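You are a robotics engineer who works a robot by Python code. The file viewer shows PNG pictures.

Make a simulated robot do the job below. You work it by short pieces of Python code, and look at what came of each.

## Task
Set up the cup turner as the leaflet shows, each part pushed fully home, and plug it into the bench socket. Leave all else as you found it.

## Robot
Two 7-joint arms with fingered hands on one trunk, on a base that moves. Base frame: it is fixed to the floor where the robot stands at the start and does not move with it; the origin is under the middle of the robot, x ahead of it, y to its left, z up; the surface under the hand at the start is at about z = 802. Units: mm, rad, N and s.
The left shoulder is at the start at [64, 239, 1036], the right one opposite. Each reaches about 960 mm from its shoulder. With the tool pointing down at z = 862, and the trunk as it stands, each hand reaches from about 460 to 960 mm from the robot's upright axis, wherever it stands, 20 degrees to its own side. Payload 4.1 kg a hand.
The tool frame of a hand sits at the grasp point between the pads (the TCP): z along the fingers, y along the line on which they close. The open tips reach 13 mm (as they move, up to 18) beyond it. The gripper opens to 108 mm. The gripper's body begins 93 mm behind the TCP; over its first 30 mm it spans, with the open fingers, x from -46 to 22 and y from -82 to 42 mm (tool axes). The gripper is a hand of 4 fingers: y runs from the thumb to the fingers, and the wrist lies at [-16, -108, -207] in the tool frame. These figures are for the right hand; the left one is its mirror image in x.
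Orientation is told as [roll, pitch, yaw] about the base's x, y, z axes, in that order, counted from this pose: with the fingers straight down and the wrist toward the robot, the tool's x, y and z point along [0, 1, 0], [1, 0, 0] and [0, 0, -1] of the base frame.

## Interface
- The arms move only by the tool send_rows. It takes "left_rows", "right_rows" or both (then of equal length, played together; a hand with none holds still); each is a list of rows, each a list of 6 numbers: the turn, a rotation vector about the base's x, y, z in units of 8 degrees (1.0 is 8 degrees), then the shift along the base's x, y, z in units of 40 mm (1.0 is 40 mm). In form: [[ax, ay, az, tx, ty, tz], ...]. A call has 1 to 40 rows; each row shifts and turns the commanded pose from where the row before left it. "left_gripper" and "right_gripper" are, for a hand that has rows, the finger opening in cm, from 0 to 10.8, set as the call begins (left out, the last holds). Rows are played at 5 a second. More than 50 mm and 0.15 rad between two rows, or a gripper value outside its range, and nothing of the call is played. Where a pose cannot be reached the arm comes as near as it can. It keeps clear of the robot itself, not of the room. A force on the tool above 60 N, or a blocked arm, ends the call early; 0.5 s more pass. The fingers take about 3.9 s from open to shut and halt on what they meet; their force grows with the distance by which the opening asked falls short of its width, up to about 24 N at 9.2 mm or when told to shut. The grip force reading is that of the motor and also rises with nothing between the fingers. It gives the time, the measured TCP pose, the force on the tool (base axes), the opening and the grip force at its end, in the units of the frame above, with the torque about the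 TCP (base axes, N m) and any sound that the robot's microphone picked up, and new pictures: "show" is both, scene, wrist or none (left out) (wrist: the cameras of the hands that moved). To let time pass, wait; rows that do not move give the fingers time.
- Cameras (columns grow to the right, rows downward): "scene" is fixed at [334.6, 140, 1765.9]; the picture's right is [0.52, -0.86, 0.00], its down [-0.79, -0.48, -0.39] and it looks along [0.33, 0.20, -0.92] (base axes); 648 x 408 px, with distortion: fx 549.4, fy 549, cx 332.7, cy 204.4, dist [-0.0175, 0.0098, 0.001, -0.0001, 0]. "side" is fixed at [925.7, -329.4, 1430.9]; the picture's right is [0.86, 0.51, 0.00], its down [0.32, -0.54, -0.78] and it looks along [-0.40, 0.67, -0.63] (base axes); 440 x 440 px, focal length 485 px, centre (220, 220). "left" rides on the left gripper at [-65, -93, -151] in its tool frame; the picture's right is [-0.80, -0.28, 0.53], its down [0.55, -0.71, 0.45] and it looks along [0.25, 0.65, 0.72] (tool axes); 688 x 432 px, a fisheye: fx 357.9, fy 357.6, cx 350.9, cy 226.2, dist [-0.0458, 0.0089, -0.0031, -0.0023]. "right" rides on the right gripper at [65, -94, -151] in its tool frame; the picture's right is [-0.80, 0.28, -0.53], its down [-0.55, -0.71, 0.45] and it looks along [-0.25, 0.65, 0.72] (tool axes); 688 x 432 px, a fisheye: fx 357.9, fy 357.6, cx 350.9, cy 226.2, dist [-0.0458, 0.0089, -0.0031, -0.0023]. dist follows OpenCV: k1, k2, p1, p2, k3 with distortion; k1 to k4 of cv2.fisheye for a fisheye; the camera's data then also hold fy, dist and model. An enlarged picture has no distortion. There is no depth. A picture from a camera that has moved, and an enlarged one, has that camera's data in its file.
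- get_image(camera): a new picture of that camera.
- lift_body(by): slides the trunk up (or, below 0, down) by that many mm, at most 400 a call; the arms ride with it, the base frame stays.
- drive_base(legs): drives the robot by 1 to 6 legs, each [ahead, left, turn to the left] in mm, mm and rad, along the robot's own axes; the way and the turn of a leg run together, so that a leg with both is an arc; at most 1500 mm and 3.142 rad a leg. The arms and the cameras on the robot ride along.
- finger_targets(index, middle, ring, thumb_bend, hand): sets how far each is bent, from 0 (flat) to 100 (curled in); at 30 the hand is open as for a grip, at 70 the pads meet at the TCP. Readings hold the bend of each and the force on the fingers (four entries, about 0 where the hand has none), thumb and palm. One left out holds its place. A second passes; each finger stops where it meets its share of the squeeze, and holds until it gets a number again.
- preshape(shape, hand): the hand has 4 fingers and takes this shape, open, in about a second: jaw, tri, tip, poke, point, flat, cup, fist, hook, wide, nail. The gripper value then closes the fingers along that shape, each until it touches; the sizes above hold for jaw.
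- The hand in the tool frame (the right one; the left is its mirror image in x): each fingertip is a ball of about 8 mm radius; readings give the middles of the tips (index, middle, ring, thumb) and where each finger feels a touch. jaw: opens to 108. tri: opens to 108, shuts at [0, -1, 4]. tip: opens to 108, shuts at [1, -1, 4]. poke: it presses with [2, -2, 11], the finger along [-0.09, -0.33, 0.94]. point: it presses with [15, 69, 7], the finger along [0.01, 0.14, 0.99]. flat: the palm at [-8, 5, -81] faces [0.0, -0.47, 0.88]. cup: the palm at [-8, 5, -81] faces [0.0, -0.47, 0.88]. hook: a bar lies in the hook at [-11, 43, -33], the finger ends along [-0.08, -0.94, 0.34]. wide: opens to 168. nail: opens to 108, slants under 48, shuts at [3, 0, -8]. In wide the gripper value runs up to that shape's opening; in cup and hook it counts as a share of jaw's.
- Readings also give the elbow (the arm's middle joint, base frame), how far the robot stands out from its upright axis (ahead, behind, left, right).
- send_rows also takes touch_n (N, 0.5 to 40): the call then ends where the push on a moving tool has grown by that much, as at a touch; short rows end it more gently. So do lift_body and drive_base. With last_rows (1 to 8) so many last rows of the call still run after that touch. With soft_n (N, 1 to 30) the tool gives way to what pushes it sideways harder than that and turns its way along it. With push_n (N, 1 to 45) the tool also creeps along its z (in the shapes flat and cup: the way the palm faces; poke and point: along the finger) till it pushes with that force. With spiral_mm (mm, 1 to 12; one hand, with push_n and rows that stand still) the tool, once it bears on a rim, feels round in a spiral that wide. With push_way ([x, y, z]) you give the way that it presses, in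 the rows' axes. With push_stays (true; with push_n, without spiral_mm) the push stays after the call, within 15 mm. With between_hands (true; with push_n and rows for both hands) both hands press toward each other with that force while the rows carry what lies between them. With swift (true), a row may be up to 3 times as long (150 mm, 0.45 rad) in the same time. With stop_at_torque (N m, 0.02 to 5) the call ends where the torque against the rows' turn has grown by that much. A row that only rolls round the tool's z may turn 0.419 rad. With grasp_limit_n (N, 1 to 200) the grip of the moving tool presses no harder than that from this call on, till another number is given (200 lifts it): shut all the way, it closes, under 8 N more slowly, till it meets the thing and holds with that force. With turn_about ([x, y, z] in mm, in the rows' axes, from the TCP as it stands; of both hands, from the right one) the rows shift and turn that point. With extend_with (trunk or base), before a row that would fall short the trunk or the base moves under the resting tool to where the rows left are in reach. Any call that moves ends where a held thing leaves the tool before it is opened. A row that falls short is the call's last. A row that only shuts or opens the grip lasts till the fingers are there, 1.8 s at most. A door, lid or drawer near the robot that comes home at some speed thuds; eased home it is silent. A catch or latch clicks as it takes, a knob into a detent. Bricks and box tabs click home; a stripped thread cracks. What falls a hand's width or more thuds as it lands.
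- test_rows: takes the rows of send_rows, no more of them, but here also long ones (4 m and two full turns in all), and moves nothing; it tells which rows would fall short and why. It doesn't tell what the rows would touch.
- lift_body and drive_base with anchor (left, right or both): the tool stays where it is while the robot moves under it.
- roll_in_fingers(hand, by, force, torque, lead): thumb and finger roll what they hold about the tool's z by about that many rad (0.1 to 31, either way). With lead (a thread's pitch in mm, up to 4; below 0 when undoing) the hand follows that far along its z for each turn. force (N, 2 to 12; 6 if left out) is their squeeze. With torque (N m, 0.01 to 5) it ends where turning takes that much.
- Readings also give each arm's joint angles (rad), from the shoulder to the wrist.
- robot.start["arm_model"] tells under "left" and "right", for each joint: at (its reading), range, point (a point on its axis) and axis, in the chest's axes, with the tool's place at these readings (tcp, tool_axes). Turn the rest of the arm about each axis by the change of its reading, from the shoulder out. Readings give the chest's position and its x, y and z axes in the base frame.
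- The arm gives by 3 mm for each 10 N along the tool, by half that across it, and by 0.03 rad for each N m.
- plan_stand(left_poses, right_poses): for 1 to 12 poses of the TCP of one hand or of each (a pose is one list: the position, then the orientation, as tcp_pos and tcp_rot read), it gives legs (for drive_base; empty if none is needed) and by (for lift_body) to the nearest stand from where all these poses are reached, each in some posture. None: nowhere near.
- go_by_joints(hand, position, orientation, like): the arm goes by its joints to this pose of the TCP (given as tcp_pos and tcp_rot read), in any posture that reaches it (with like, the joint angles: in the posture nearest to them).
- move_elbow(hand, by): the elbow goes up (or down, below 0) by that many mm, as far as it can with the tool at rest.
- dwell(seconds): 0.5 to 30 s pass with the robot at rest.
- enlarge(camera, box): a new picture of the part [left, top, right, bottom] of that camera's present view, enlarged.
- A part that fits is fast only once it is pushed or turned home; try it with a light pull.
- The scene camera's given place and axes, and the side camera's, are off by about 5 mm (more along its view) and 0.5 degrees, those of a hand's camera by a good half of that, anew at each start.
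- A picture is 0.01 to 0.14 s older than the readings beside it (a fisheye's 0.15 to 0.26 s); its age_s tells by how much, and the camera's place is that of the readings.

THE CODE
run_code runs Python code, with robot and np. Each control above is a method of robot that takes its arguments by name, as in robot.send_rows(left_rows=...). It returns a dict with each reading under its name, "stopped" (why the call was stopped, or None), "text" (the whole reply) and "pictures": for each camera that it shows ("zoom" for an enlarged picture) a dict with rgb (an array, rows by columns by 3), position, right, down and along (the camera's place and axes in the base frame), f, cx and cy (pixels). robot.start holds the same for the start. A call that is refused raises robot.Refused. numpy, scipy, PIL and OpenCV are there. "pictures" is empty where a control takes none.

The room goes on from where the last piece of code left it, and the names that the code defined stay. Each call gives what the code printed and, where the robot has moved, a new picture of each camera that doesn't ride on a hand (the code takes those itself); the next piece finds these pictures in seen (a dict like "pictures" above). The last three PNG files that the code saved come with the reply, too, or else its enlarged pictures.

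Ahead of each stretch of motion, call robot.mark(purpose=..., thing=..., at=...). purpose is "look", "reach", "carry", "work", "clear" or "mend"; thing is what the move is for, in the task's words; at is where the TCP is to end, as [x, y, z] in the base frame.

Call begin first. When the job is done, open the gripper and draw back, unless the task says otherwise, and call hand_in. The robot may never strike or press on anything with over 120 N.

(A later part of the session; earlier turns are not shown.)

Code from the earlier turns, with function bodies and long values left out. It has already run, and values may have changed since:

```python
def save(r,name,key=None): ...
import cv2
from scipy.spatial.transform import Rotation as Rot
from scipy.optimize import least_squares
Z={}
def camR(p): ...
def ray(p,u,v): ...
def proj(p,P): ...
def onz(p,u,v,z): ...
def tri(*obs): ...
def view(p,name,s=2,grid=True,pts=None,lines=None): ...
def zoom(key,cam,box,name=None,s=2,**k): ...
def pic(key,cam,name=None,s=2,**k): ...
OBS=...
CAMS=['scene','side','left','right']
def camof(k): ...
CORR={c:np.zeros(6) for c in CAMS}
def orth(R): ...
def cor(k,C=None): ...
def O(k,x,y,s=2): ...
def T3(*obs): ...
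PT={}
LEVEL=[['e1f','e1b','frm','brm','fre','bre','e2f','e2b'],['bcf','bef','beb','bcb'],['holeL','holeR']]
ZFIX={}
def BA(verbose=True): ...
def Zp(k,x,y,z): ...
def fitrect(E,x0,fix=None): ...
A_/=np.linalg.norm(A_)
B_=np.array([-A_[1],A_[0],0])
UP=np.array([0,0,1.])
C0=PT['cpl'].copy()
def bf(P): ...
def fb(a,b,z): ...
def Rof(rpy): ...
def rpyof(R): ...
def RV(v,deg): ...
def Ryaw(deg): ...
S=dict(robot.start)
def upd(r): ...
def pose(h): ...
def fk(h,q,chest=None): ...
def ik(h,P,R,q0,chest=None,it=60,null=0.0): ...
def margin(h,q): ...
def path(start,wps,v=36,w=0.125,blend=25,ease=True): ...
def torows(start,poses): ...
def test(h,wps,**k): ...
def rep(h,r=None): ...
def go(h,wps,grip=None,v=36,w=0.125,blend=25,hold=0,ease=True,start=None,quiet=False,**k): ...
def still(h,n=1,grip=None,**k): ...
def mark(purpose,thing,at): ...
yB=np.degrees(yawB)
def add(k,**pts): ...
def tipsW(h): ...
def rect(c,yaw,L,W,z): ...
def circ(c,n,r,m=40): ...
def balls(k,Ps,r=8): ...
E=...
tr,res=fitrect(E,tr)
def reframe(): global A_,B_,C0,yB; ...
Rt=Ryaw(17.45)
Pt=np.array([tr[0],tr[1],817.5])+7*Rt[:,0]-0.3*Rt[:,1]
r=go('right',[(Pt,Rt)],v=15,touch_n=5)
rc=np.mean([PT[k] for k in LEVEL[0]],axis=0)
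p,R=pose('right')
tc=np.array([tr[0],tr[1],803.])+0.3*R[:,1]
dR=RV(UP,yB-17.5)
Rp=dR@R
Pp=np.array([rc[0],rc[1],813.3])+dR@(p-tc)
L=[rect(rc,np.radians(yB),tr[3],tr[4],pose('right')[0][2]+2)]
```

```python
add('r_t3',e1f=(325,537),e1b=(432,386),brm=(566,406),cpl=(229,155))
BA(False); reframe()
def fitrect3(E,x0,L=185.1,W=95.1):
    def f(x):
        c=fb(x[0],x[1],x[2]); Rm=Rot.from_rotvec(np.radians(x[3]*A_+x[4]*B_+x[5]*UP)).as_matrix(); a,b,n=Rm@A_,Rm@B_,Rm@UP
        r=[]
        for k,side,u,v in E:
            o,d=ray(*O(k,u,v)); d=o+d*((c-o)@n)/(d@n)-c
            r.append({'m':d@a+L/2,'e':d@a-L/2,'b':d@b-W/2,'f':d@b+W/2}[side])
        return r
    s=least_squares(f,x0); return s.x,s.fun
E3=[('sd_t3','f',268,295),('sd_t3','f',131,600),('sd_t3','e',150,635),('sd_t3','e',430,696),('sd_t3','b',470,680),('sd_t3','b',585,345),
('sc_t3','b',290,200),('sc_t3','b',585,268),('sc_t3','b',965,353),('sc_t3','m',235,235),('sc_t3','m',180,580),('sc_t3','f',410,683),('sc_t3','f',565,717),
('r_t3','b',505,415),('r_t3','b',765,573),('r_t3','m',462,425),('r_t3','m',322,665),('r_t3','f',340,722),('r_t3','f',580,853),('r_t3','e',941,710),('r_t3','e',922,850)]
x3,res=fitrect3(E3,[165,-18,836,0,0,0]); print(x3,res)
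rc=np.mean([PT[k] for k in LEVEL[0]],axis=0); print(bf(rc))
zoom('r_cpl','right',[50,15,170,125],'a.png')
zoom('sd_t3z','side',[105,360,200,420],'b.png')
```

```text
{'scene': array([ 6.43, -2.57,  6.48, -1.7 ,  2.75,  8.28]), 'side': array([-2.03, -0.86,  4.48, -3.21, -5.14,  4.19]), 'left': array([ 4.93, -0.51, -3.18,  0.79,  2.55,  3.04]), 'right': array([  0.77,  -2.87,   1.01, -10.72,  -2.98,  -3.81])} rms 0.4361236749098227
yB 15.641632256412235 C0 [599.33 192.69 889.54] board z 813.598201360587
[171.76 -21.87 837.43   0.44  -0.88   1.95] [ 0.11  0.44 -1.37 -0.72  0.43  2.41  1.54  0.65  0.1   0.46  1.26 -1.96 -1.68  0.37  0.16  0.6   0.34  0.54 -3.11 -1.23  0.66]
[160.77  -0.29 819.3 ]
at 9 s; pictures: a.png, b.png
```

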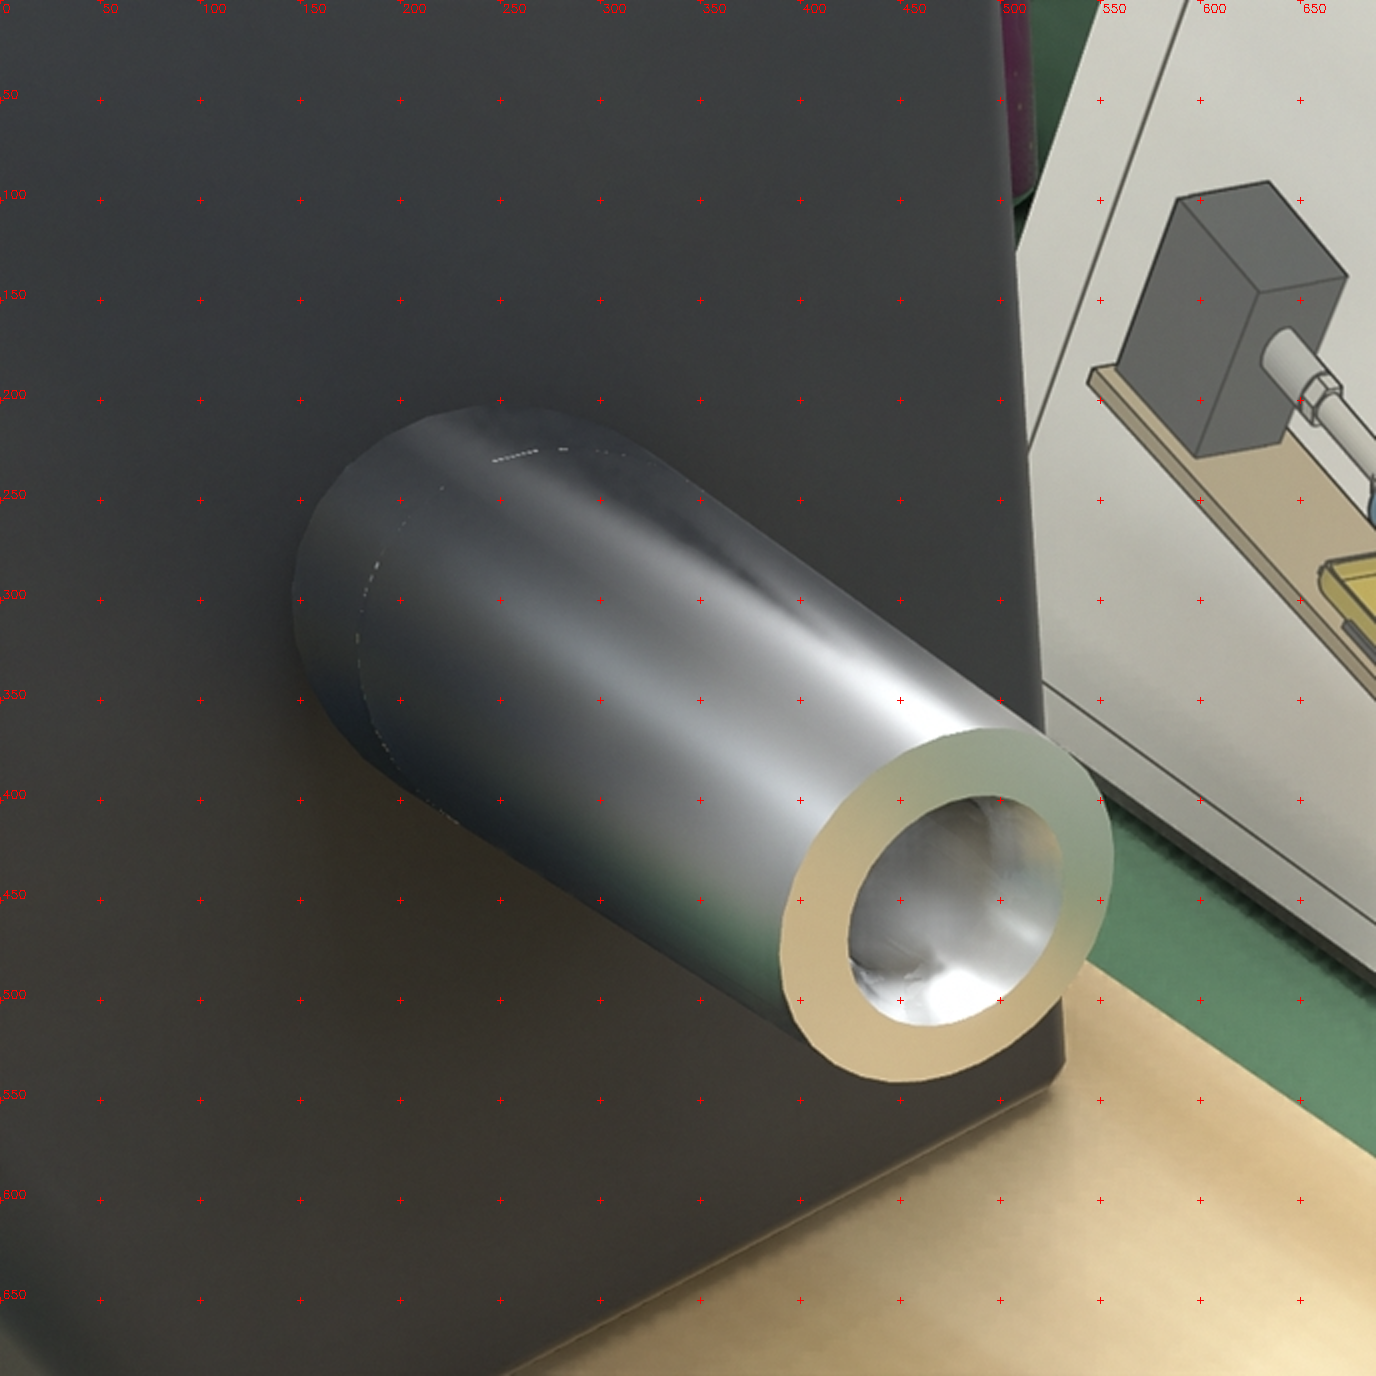

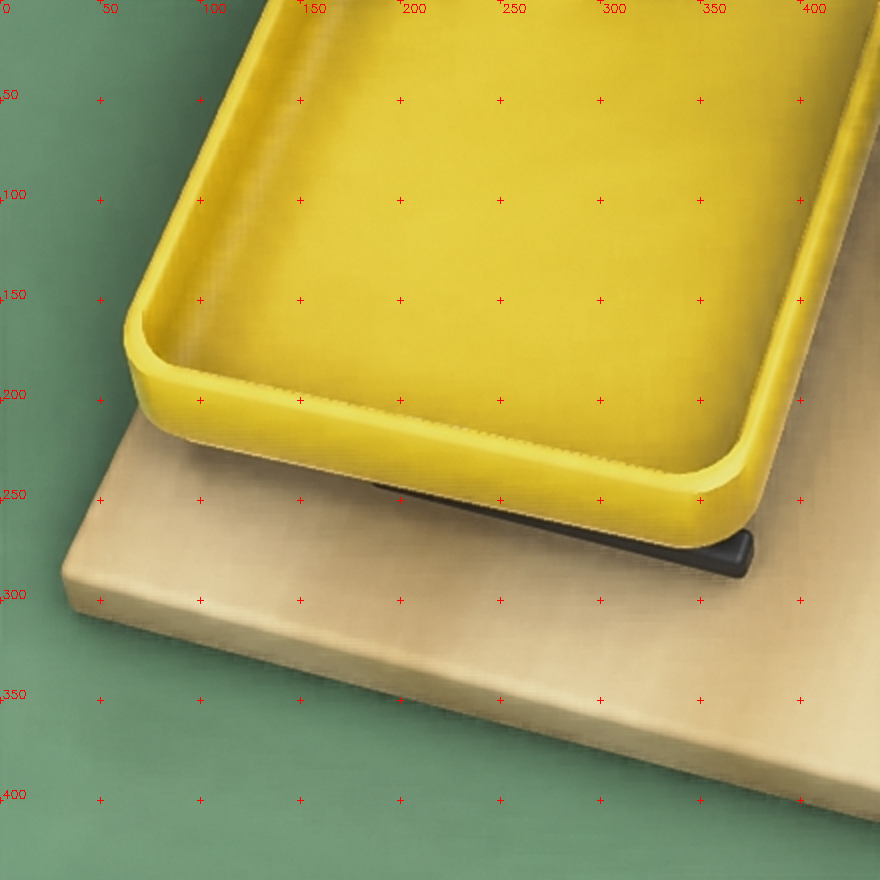

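```python
pic('r_t4','right'); zoom('sd_t4','side',[95,260,265,430]);zoom('sc_t4','scene',[400,250,560,355])
for a,b in(('r_t3','r_t4'),('sd_t3','sd_t4'),('sc_t3','sc_t4')):
    print(Z[a]['position'],Z[b]['position'],Z[a]['along'],Z[b]['along'],Z[a]['age_s'],Z[b]['age_s'])
def track(a,b,pts):
    g=lambda k:cv2.cvtColor(Z[k]['rgb'],cv2.COLOR_RGB2GRAY)
    p0=((np.array(pts,np.float32)+.5)/2-.5).reshape(-1,1,2)
    p1,_,_=cv2.calcOpticalFlowPyrLK(g(a),g(b),p0,None,winSize=(21,21)); return (p1[:,0]+.5)*2-.5
print(track('r_t3','r_t4',[(325,537),(432,386),(566,406),(229,155),(480,410),(322,700)]))
print(track('sd_t3','sd_t4',[(128,625),(460,695),(645,378)]))
print(track('sc_t3','sc_t4',[(250,205),(180,610),(310,535)]))
o,d=ray(*O('r_cpl',954,909)); print(proj(cor('r_t4'),o+100*d)*2+.5)
view(cor('r_t4'),'a.png',pts=[PT[k] for k in PT])
```

```text
[532.6  81.1 999.4] [532.6  81.1 999.4] [ 0.69 -0.06 -0.72] [ 0.69 -0.06 -0.72] 0.161 0.161
[ 925.7 -329.4 1430.9] [ 925.7 -329.4 1430.9] [-0.4   0.67 -0.63] [-0.4   0.67 -0.63] 0.064 0.064
[ 334.6  140.  1765.9] [ 334.6  140.  1765.9] [ 0.33  0.2  -0.92] [ 0.33  0.2  -0.92] 0.101 0.101
[[325.5  536.69]
 [431.61 386.87]
 [566.35 406.6 ]
 [229.74 153.7 ]
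 [480.15 410.6 ]
 [322.04 700.52]]
[[128.   625.  ]
 [459.99 695.02]
 [644.97 377.99]]
[[250.01 205.  ]
 [180.02 609.99]
 [310.   535.  ]]
[[229.14 156.08]]
at 9 s; pictures: a.png
```

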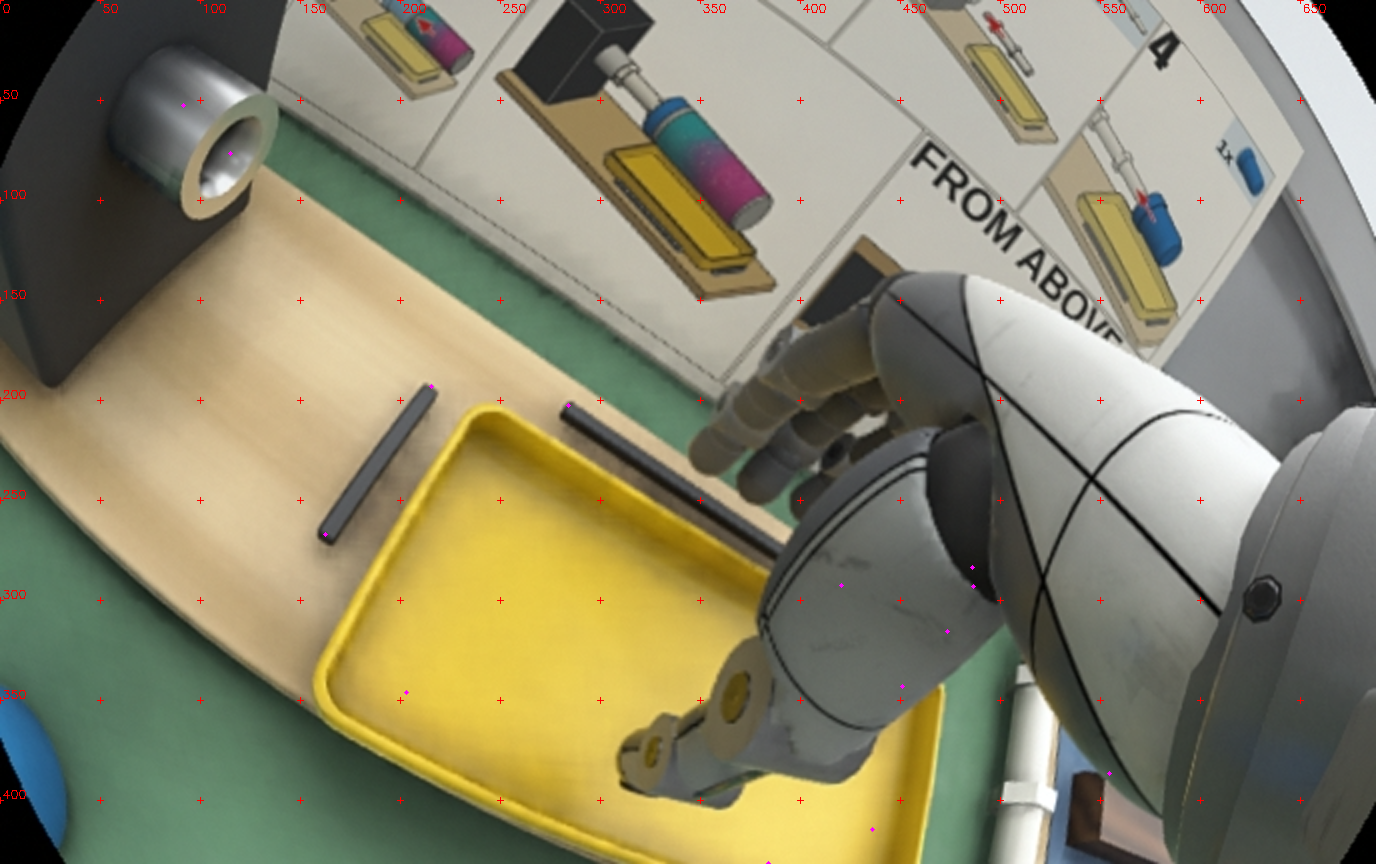

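```python
PC={}
def posekey(k): return (camof(k),)+tuple(np.round(Z[k]['position'],1)) if camof(k) in('left','right') else None
def cor(k,C=None):
    p=dict(Z[k]); c=CORR[camof(k)]+PC.get(posekey(k),0)
    R=orth(camR(p)).T
    p['position']=np.array(p['position'])+R@c[:3]
    R2=R@Rot.from_rotvec(c[3:]/1000).as_matrix()
    p['right'],p['down'],p['along']=R2.T
    return p
def BA(verbose=True):
    names=[k for k,o in OBS.items() if len(o)>1]
    X0=np.array([T3(*OBS[k])[0] for k in names])
    rows=[];pk=[None]
    for i,k in enumerate(names):
        for a in OBS[k]:
            p=Z[a[0]]; s=a[3] if len(a)>3 else 2
            R=orth(camR(p)).T
            q=dict(p); q['right'],q['down'],q['along']=np.eye(3)
            _,d=ray(q,(a[1]+.5)/s-.5,(a[2]+.5)/s-.5)
            if posekey(a[0]) not in pk: pk.append(posekey(a[0]))
            rows.append((i,CAMS.index(camof(a[0])),R,np.array(p['position']),d,pk.index(posekey(a[0]))))
    I,Ci,Rs,Ps,Ds,Ki=[np.array([r[j] for r in rows]) for j in range(6)]
    sig=np.array([[4,4,7,7,7,7]]*2+[[2.5,2.5,4,4,4,4]]*2,float); n0=24+6*(len(pk)-1)
    def obsres(x):
        c=x[:24].reshape(4,6)[Ci]+np.r_[np.zeros(6),x[24:n0]].reshape(-1,6)[Ki];X=x[n0:].reshape(-1,3)
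        dR=Rot.from_rotvec(c[:,3:]/1000).as_matrix()
        o=Ps+np.einsum('nij,nj->ni',Rs,c[:,:3]); d=np.einsum('nij,njk,nk->ni',Rs,dR,Ds)
        v=X[I]-o; return v-d*(v*d).sum(1)[:,None]
    def f(x):
        c=x[:24].reshape(4,6);X=x[n0:].reshape(-1,3)
        r=[obsres(x).ravel()/0.35,(c/sig).ravel(),(x[24:n0].reshape(-1,6)/[.7,.7,.7,2,2,2]).ravel()]
        for L in LEVEL:
            z=X[[names.index(n) for n in L],2]; r.append((z-z.mean())/0.4)
        for n,(z,s) in ZFIX.items(): r.append([(X[names.index(n),2]-z)/s])
        for n,(P,s) in PFIX.items(): r.append((X[names.index(n)]-P)/s)
        return np.concatenate(r)
    s=least_squares(f,np.r_[np.concatenate([CORR[c] for c in CAMS]),np.zeros(n0-24),X0.ravel()],loss='soft_l1',f_scale=2)
    for i,c in enumerate(CAMS): CORR[c]=s.x[6*i:6*i+6]
    for i,k in enumerate(pk[1:]): PC[k]=s.x[24+6*i:30+6*i]
    e=np.linalg.norm(obsres(s.x),axis=1)
    for i,k in enumerate(names):
        PT[k]=s.x[n0+3*i:n0+3+3*i]
        if verbose: print(k,PT[k],e[I==i])
    print(CORR, 'rms',np.sqrt((e**2).mean()))
    if verbose: print(list(PC.values()))
PFIX={}
OBS['cpl'][-1]=('r_cpl',954,909)
BA(); reframe()
for EE in (E3,[e for e in E3 if e[0]!='r_t3']):
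    x3,res=fitrect3(EE,[165,-18,836,0,0,0]); print(x3,res)
def rect3(x,L=185.1,W=95.1):
    c=fb(x[0],x[1],x[2]); Rm=Rot.from_rotvec(np.radians(x[3]*A_+x[4]*B_+x[5]*UP)).as_matrix()
    return (rect(c,np.radians(yB),L,W,c[2])-c)@Rm.T+c
for k,n in(('sd_t4','a.png'),('sc_t4','b.png'),('r_t4','c.png')): view(cor(k),n,lines=[rect3(x3)])
```

```text
holeL [611.3  432.75 890.65] [0.19 0.01 0.19]
holeR [616.39 414.65 890.63] [0.21 0.06 0.16]
e1f [588.8  126.07 819.47] [0.03 0.49 0.38 0.48 0.34 0.87 0.56]
e1b [644.74 141.76 819.67] [0.26 0.34 0.26 0.25 0.4  0.58]
bcf [505.4  273.23 813.64] [0.56 0.03 0.54]
frm [575.94  81.76 819.18] [0.4  0.29 0.56 0.61 0.14 0.07]
brm [678.53 110.61 819.26] [0.27 0.11 0.12 0.48 0.68 0.32]
fre [607.98 -31.86 819.5 ] [0.22 0.44 0.2 ]
bre [710.72  -3.03 819.8 ] [0.2  0.66 0.28 0.22 0.9 ]
e2f [641.73 -63.07 819.73] [0.15 0.33 0.14]
e2b [697.71 -47.21 819.75] [0.17 0.93 0.32 0.55]
bef [ 610.93 -100.59  813.36] [0.13 0.18]
beb [744.15 -63.   813.45] [0.14 0.37 0.52]
bcb [639.12 310.25 813.61] [0.1  0.07]
foam [462.35 141.44 880.04] [0.14 0.22 0.1 ]
pinU [450.11 370.38 830.81] [0.05 0.05]
pinD [450.32 370.27 811.29] [0.07 0.07]
T [526.58 265.47 901.  ] [0.11 0.11]
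cpl [599.69 194.4  890.2 ] [0.27 0.12 0.1  0.16]
tum [751.86 464.11 952.82] [0.2 0.2]
leafBR [787.76 -73.53 807.05] [0.46 0.06 0.45 0.06]
leafBRi [788.55 -64.13 813.26] [0.26 0.1  0.32]
wood1 [ 753.12 -200.63  825.58] [1.08 0.71 0.21]
{'scene': array([ 5.28, -1.84,  4.46,  0.69,  2.27,  6.96]), 'side': array([-0.21, -2.38,  3.06, -3.4 , -5.76,  2.5 ]), 'left': array([ 3.38,  1.22, -4.04,  1.33,  0.08,  1.56]), 'right': array([-0.14, -2.03, -0.06, -4.02, -1.57,  0.78])} rms 0.3767373993890862
[array([-0.37,  0.25,  0.02, -0.51, -0.15, -2.5 ]), array([ 0.22,  0.09, -0.11,  0.33,  0.02,  0.39]), array([ 0.02,  0.54, -0.17, -1.02, -0.89,  1.27]), array([ 0.33, -1.18,  0.15,  0.6 ,  0.65,  1.15])]
yB 15.708579578424265 C0 [599.69 194.4  890.2 ] board z 813.6420024670457
[171.98 -21.78 837.88   0.77  -0.65   1.95] [ 0.05  0.26 -1.24 -0.4   0.68  2.72  1.49  0.68  0.23  0.29  1.14 -2.03 -1.72  0.53  0.08  0.47  0.03  0.42 -3.4  -0.96  0.67]
[172.4  -21.38 837.31   0.91  -1.77   1.87] [-0.83  0.37 -0.94 -0.09  0.7   2.07  1.62  0.52 -0.3   0.03  0.99 -2.18 -1.95]
at 9 s; pictures: a.png, b.png, c.png
```

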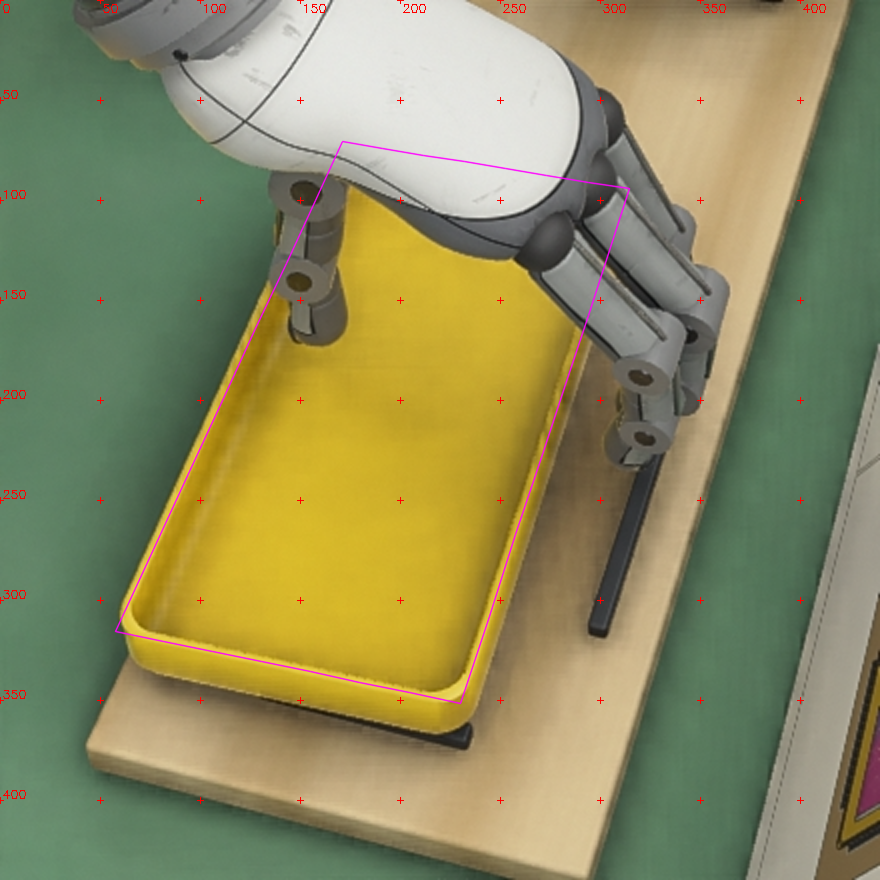

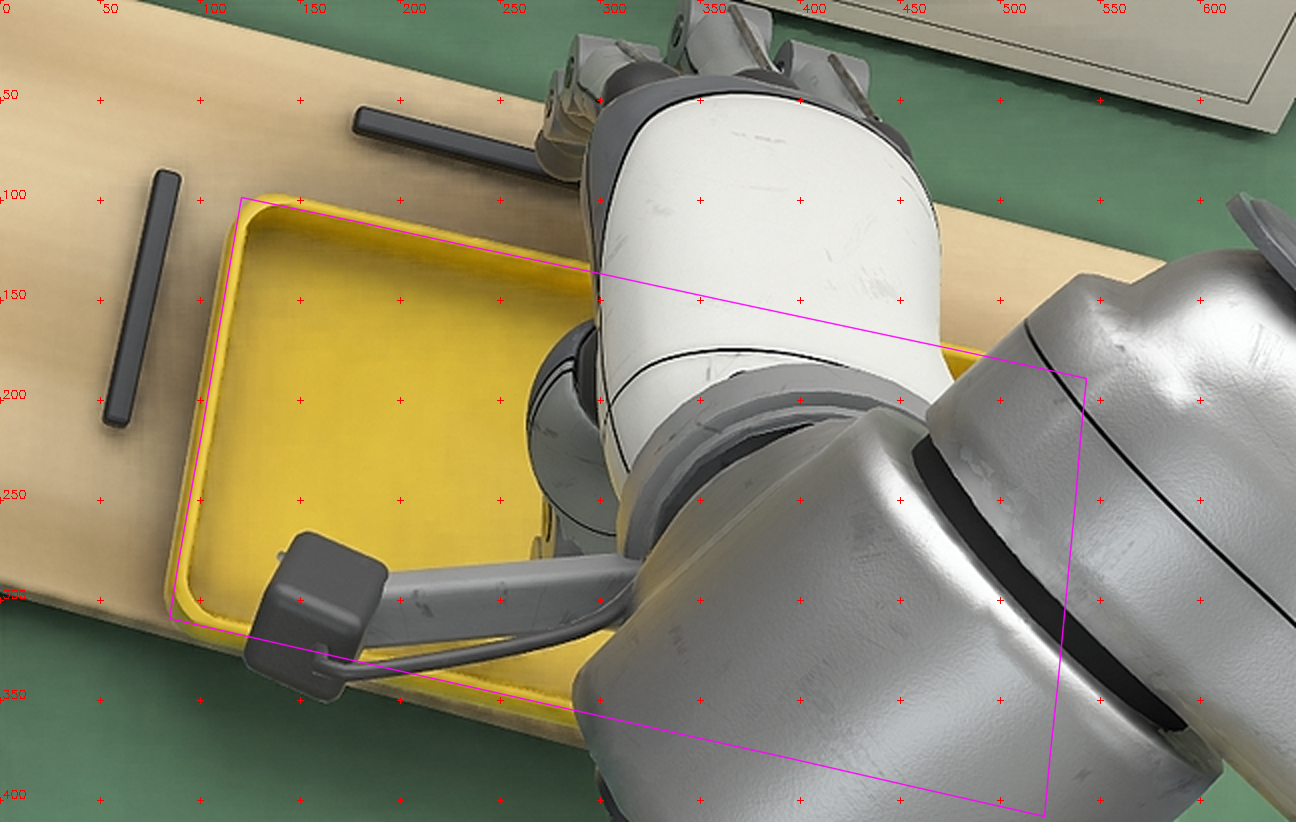

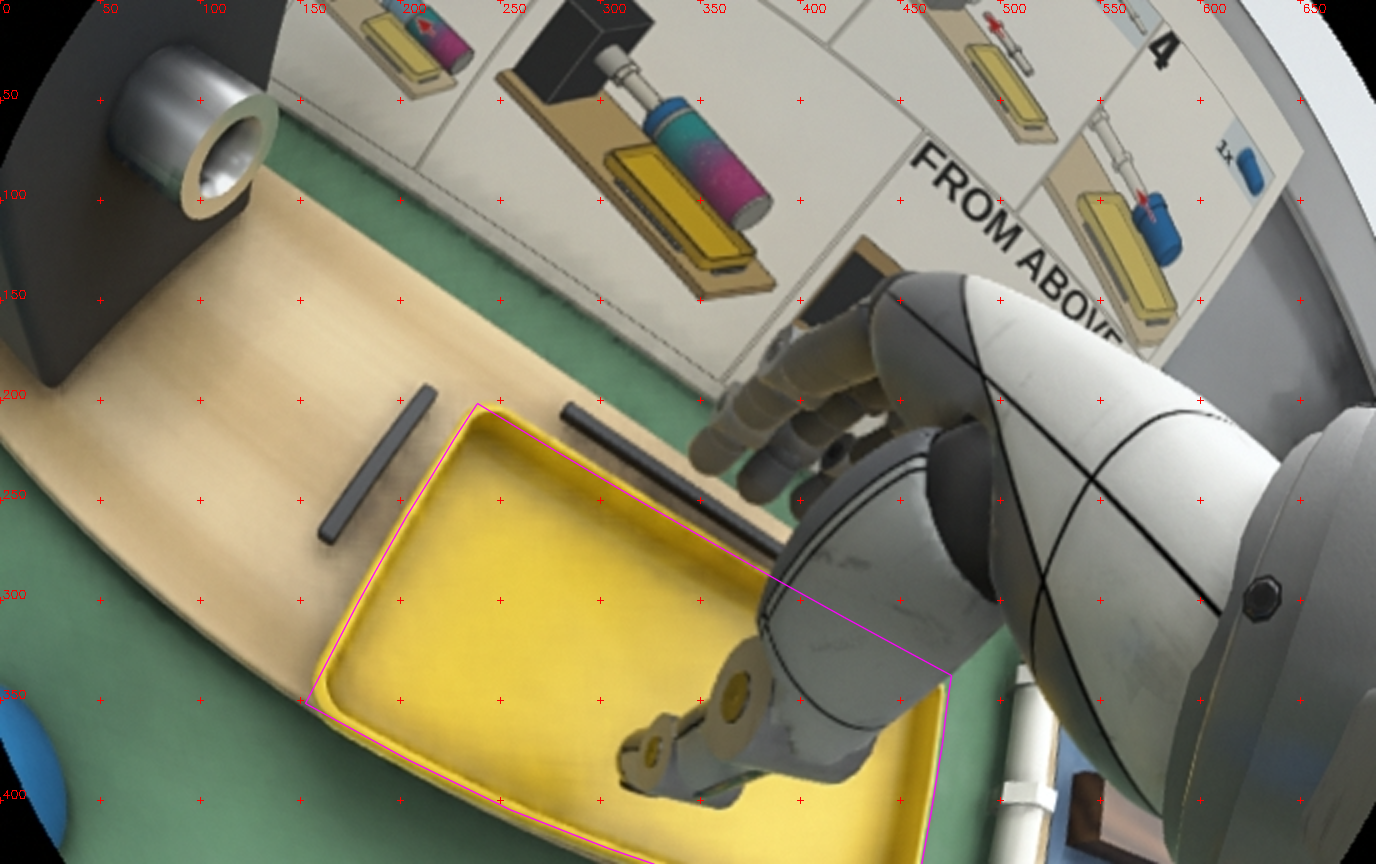

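```python
p,R=pose('right'); Rg=Ryaw(yB+1.9); Pg=fb(172,-21.6,832.5)+7*Rg[:,0]
mark('mend','tray',Pg)
go('right',[(p+[0,0,12],R),(Pg+[0,0,28],Rg),(Pg+[0,0,19],Rg)],grip=10.8,v=10,blend=6)
r=go('right',[(Pg,Rg)],v=10,touch_n=4)
if not r['stopped']:
    still('right',2,grip=9.0,grasp_limit_n=8)
zoom('sd_t5','side',[95,260,265,430],'a.png');zoom('sc_t5','scene',[400,250,560,355],'b.png');pic('r_t5','right','c.png')
```

```text
right t 11.0 stop: None | pos [623.6  29.1 851.1] bf [165.6  -21.74 851.1 ] rpy [ 0.17 -0.11 17.65] 
  F [1.2, -0.5, -0.2] T [-0.01, 0.0, 0.02] w 105.8 gf 0.0 ff [0.0, 0.0, 0.0, 0.0, 0.0, 0.0] 
  tips [[9.3, 61.3, 4.1], [-10.0, 62.7, 4.3], [-26.9, 62.3, -0.1], [-7.3, -60.8, 1.4]] q [1.497, 0.681, -1.204, 1.688, -2.077, 1.281, -2.075]
  > right joints allow a turn about the tool's z of: [5.934, -0.524]
right t 12.9 stop: None | pos [622.2  30.2 831.8] bf [164.16 -22.79 831.8 ] rpy [ 0.17 -0.11 17.65] 
  F [0.1, -0.8, 0.5] T [0.0, 0.05, 0.0] w 105.8 gf 0.0 ff [0.2, 0.1, 0.0, 0.1, 0.0, 0.0] 
  tips [[9.3, 61.3, 4.1], [-10.0, 62.7, 4.3], [-26.9, 62.3, -0.1], [-7.3, -60.8, 1.4]] q [1.475, 0.668, -1.222, 1.691, -2.108, 1.264, -2.058]
  > right joints allow a turn about the tool's z of: [5.934, -0.524]
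right t 14.4 stop: None | pos [622.8  30.5 832.6] bf [164.03 -22.13 832.6 ] rpy [ 0.17  0.   17.53] 
  F [-0.5, -0.1, -0.5] T [-0.04, 0.02, -0.01] w 103.8 gf 8.2 ff [3.5, 1.8, 1.5, 0.0, 7.1, 0.1] 
  tips [[9.5, 57.5, 5.1], [-10.0, 55.7, 4.2], [-27.1, 56.4, -0.8], [-6.9, -58.7, 2.0]] q [1.477, 0.668, -1.222, 1.689, -2.107, 1.267, -2.058]
  > left_mean force: [-0.05, 0.1, 0.11]
  > right_mean force: [-0.15, 0.17, 0.67]
  > right_touch: [[9.0, 49.9, -7.1], [-9.6, 49.8, 4.4], [-26.5, 50.3, 0.4], [-5.7, -48.1, -6.9]]
  > right joints allow a turn about the tool's z of: [5.934, -0.524]
at 14 s; pictures: scene, side, a.png, b.png, c.png
```

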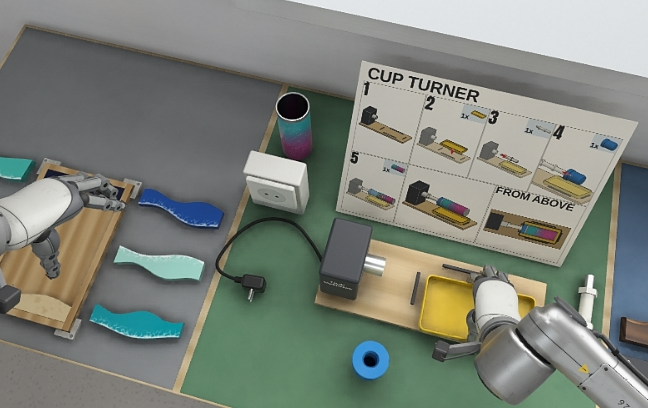

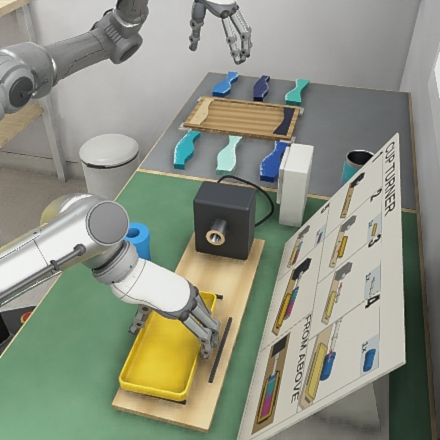

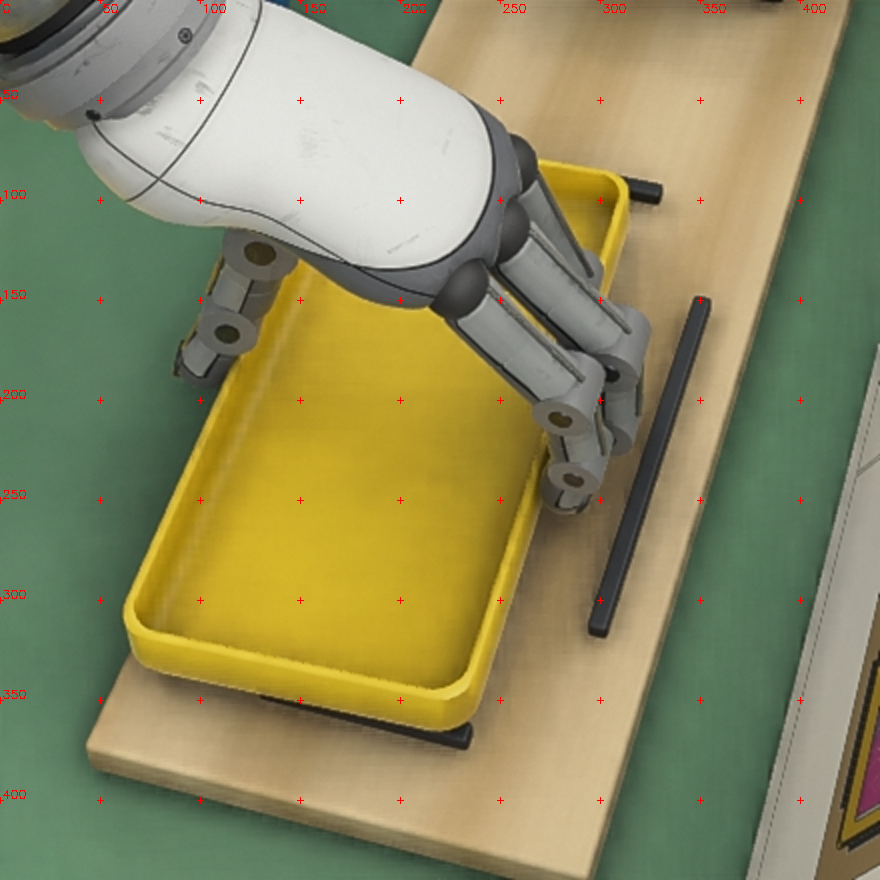

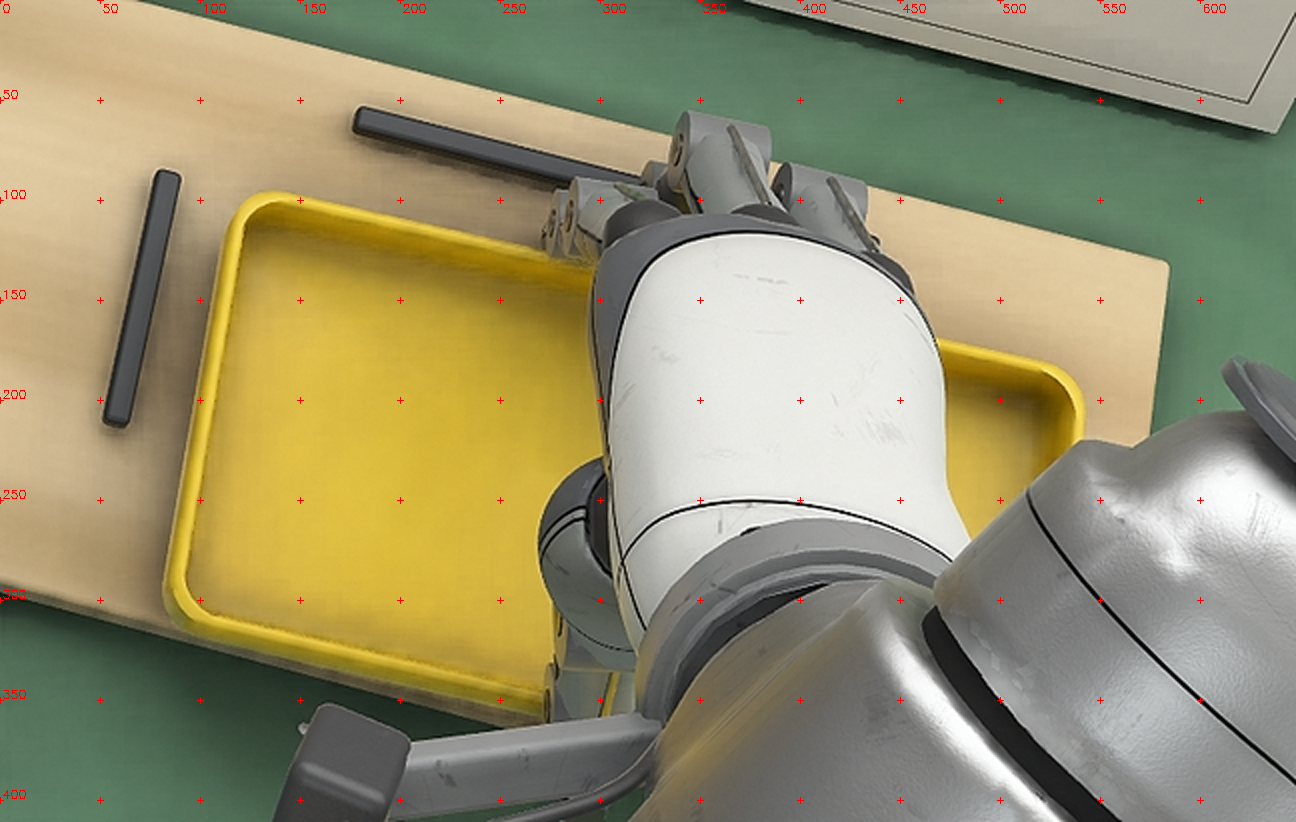

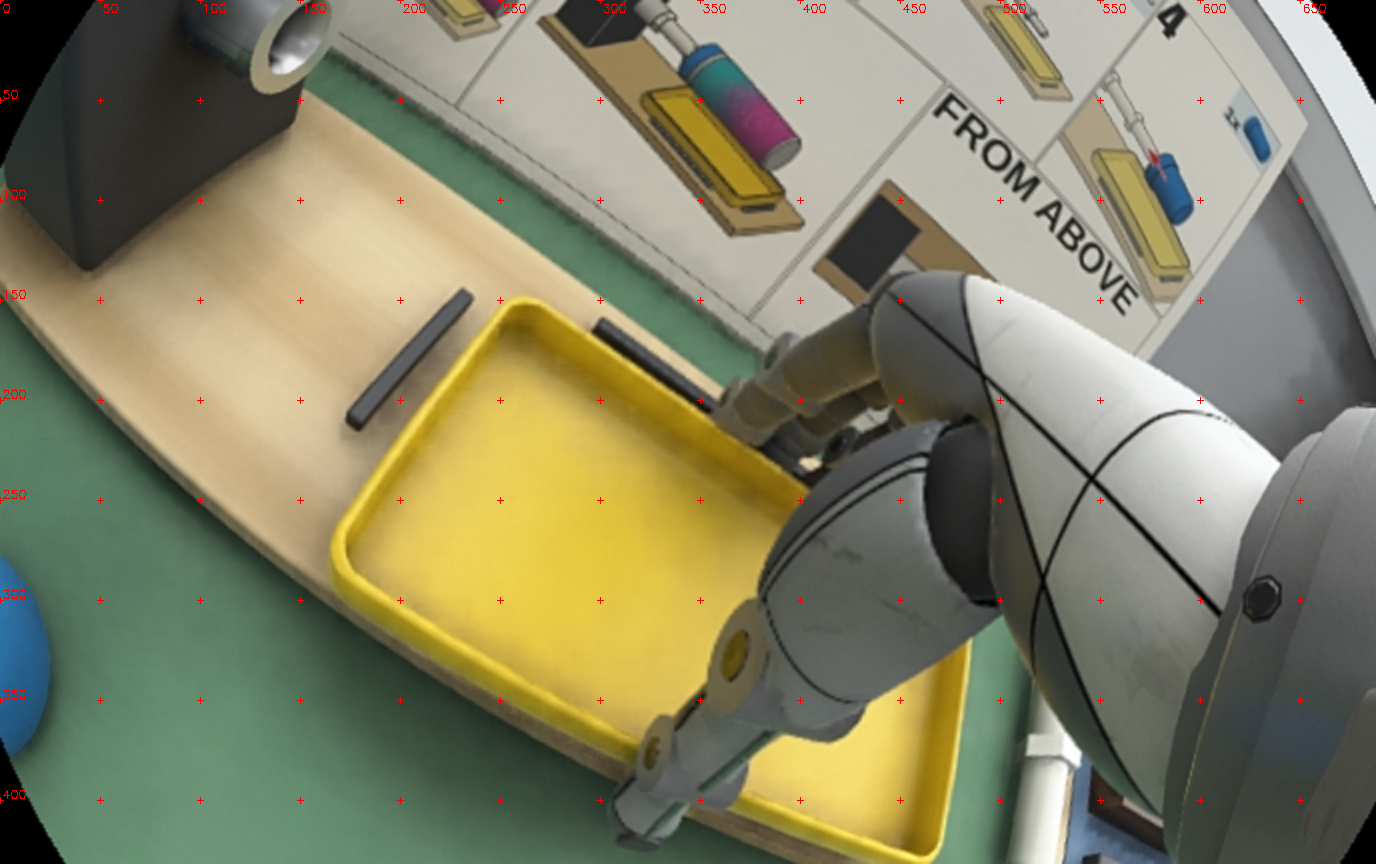

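```python
rc=np.mean([PT[k] for k in LEVEL[0]],axis=0); print(bf(rc))
p,R=pose('right'); tc=fb(171.7,-21.2,p[2]); dR=RV(UP,-1.8)
Pp=np.array([rc[0],rc[1],p[2]+0.7])+dR@(p-tc)
mark('mend','tray',Pp)
r=go('right',[(Pp,dR@R)],v=6,touch_n=6)
L=[rect(rc,np.radians(yB),185.5,96,838.3)]
zoom('sd_t6','side',[95,260,265,430]);zoom('sc_t6','scene',[400,250,560,355]);pic('r_t6','right')
for k,n in(('sd_t6','a.png'),('sc_t6','b.png'),('r_t6','c.png')): view(cor(k),n,lines=L)
```

```text
[161.02  -0.02 819.54]
right t 16.1 stop: None | pos [640.4  47.4 832.3] bf [152.53  -0.61 832.3 ] rpy [-0.06  0.17 16.04] 
  F [0.2, 0.5, 0.5] T [0.02, -0.05, 0.0] w 100.4 gf 7.8 ff [4.3, 3.1, 1.7, 0.0, 7.8, 0.0] 
  tips [[8.8, 54.1, 5.0], [-10.3, 54.9, 5.0], [-26.8, 53.9, -0.1], [-7.1, -58.9, 3.3]] q [1.494, 0.613, -1.225, 1.597, -2.107, 1.269, -2.066]
  > right_touch: [[9.5, 48.4, -7.4], [-11.2, 52.1, 7.5], [-27.0, 47.8, -0.5], [-5.2, -50.3, -7.9]]
  > right joints allow a turn about the tool's z of: [2.443, -0.524]
at 16 s; pictures: scene, side, a.png, b.png, c.png
```

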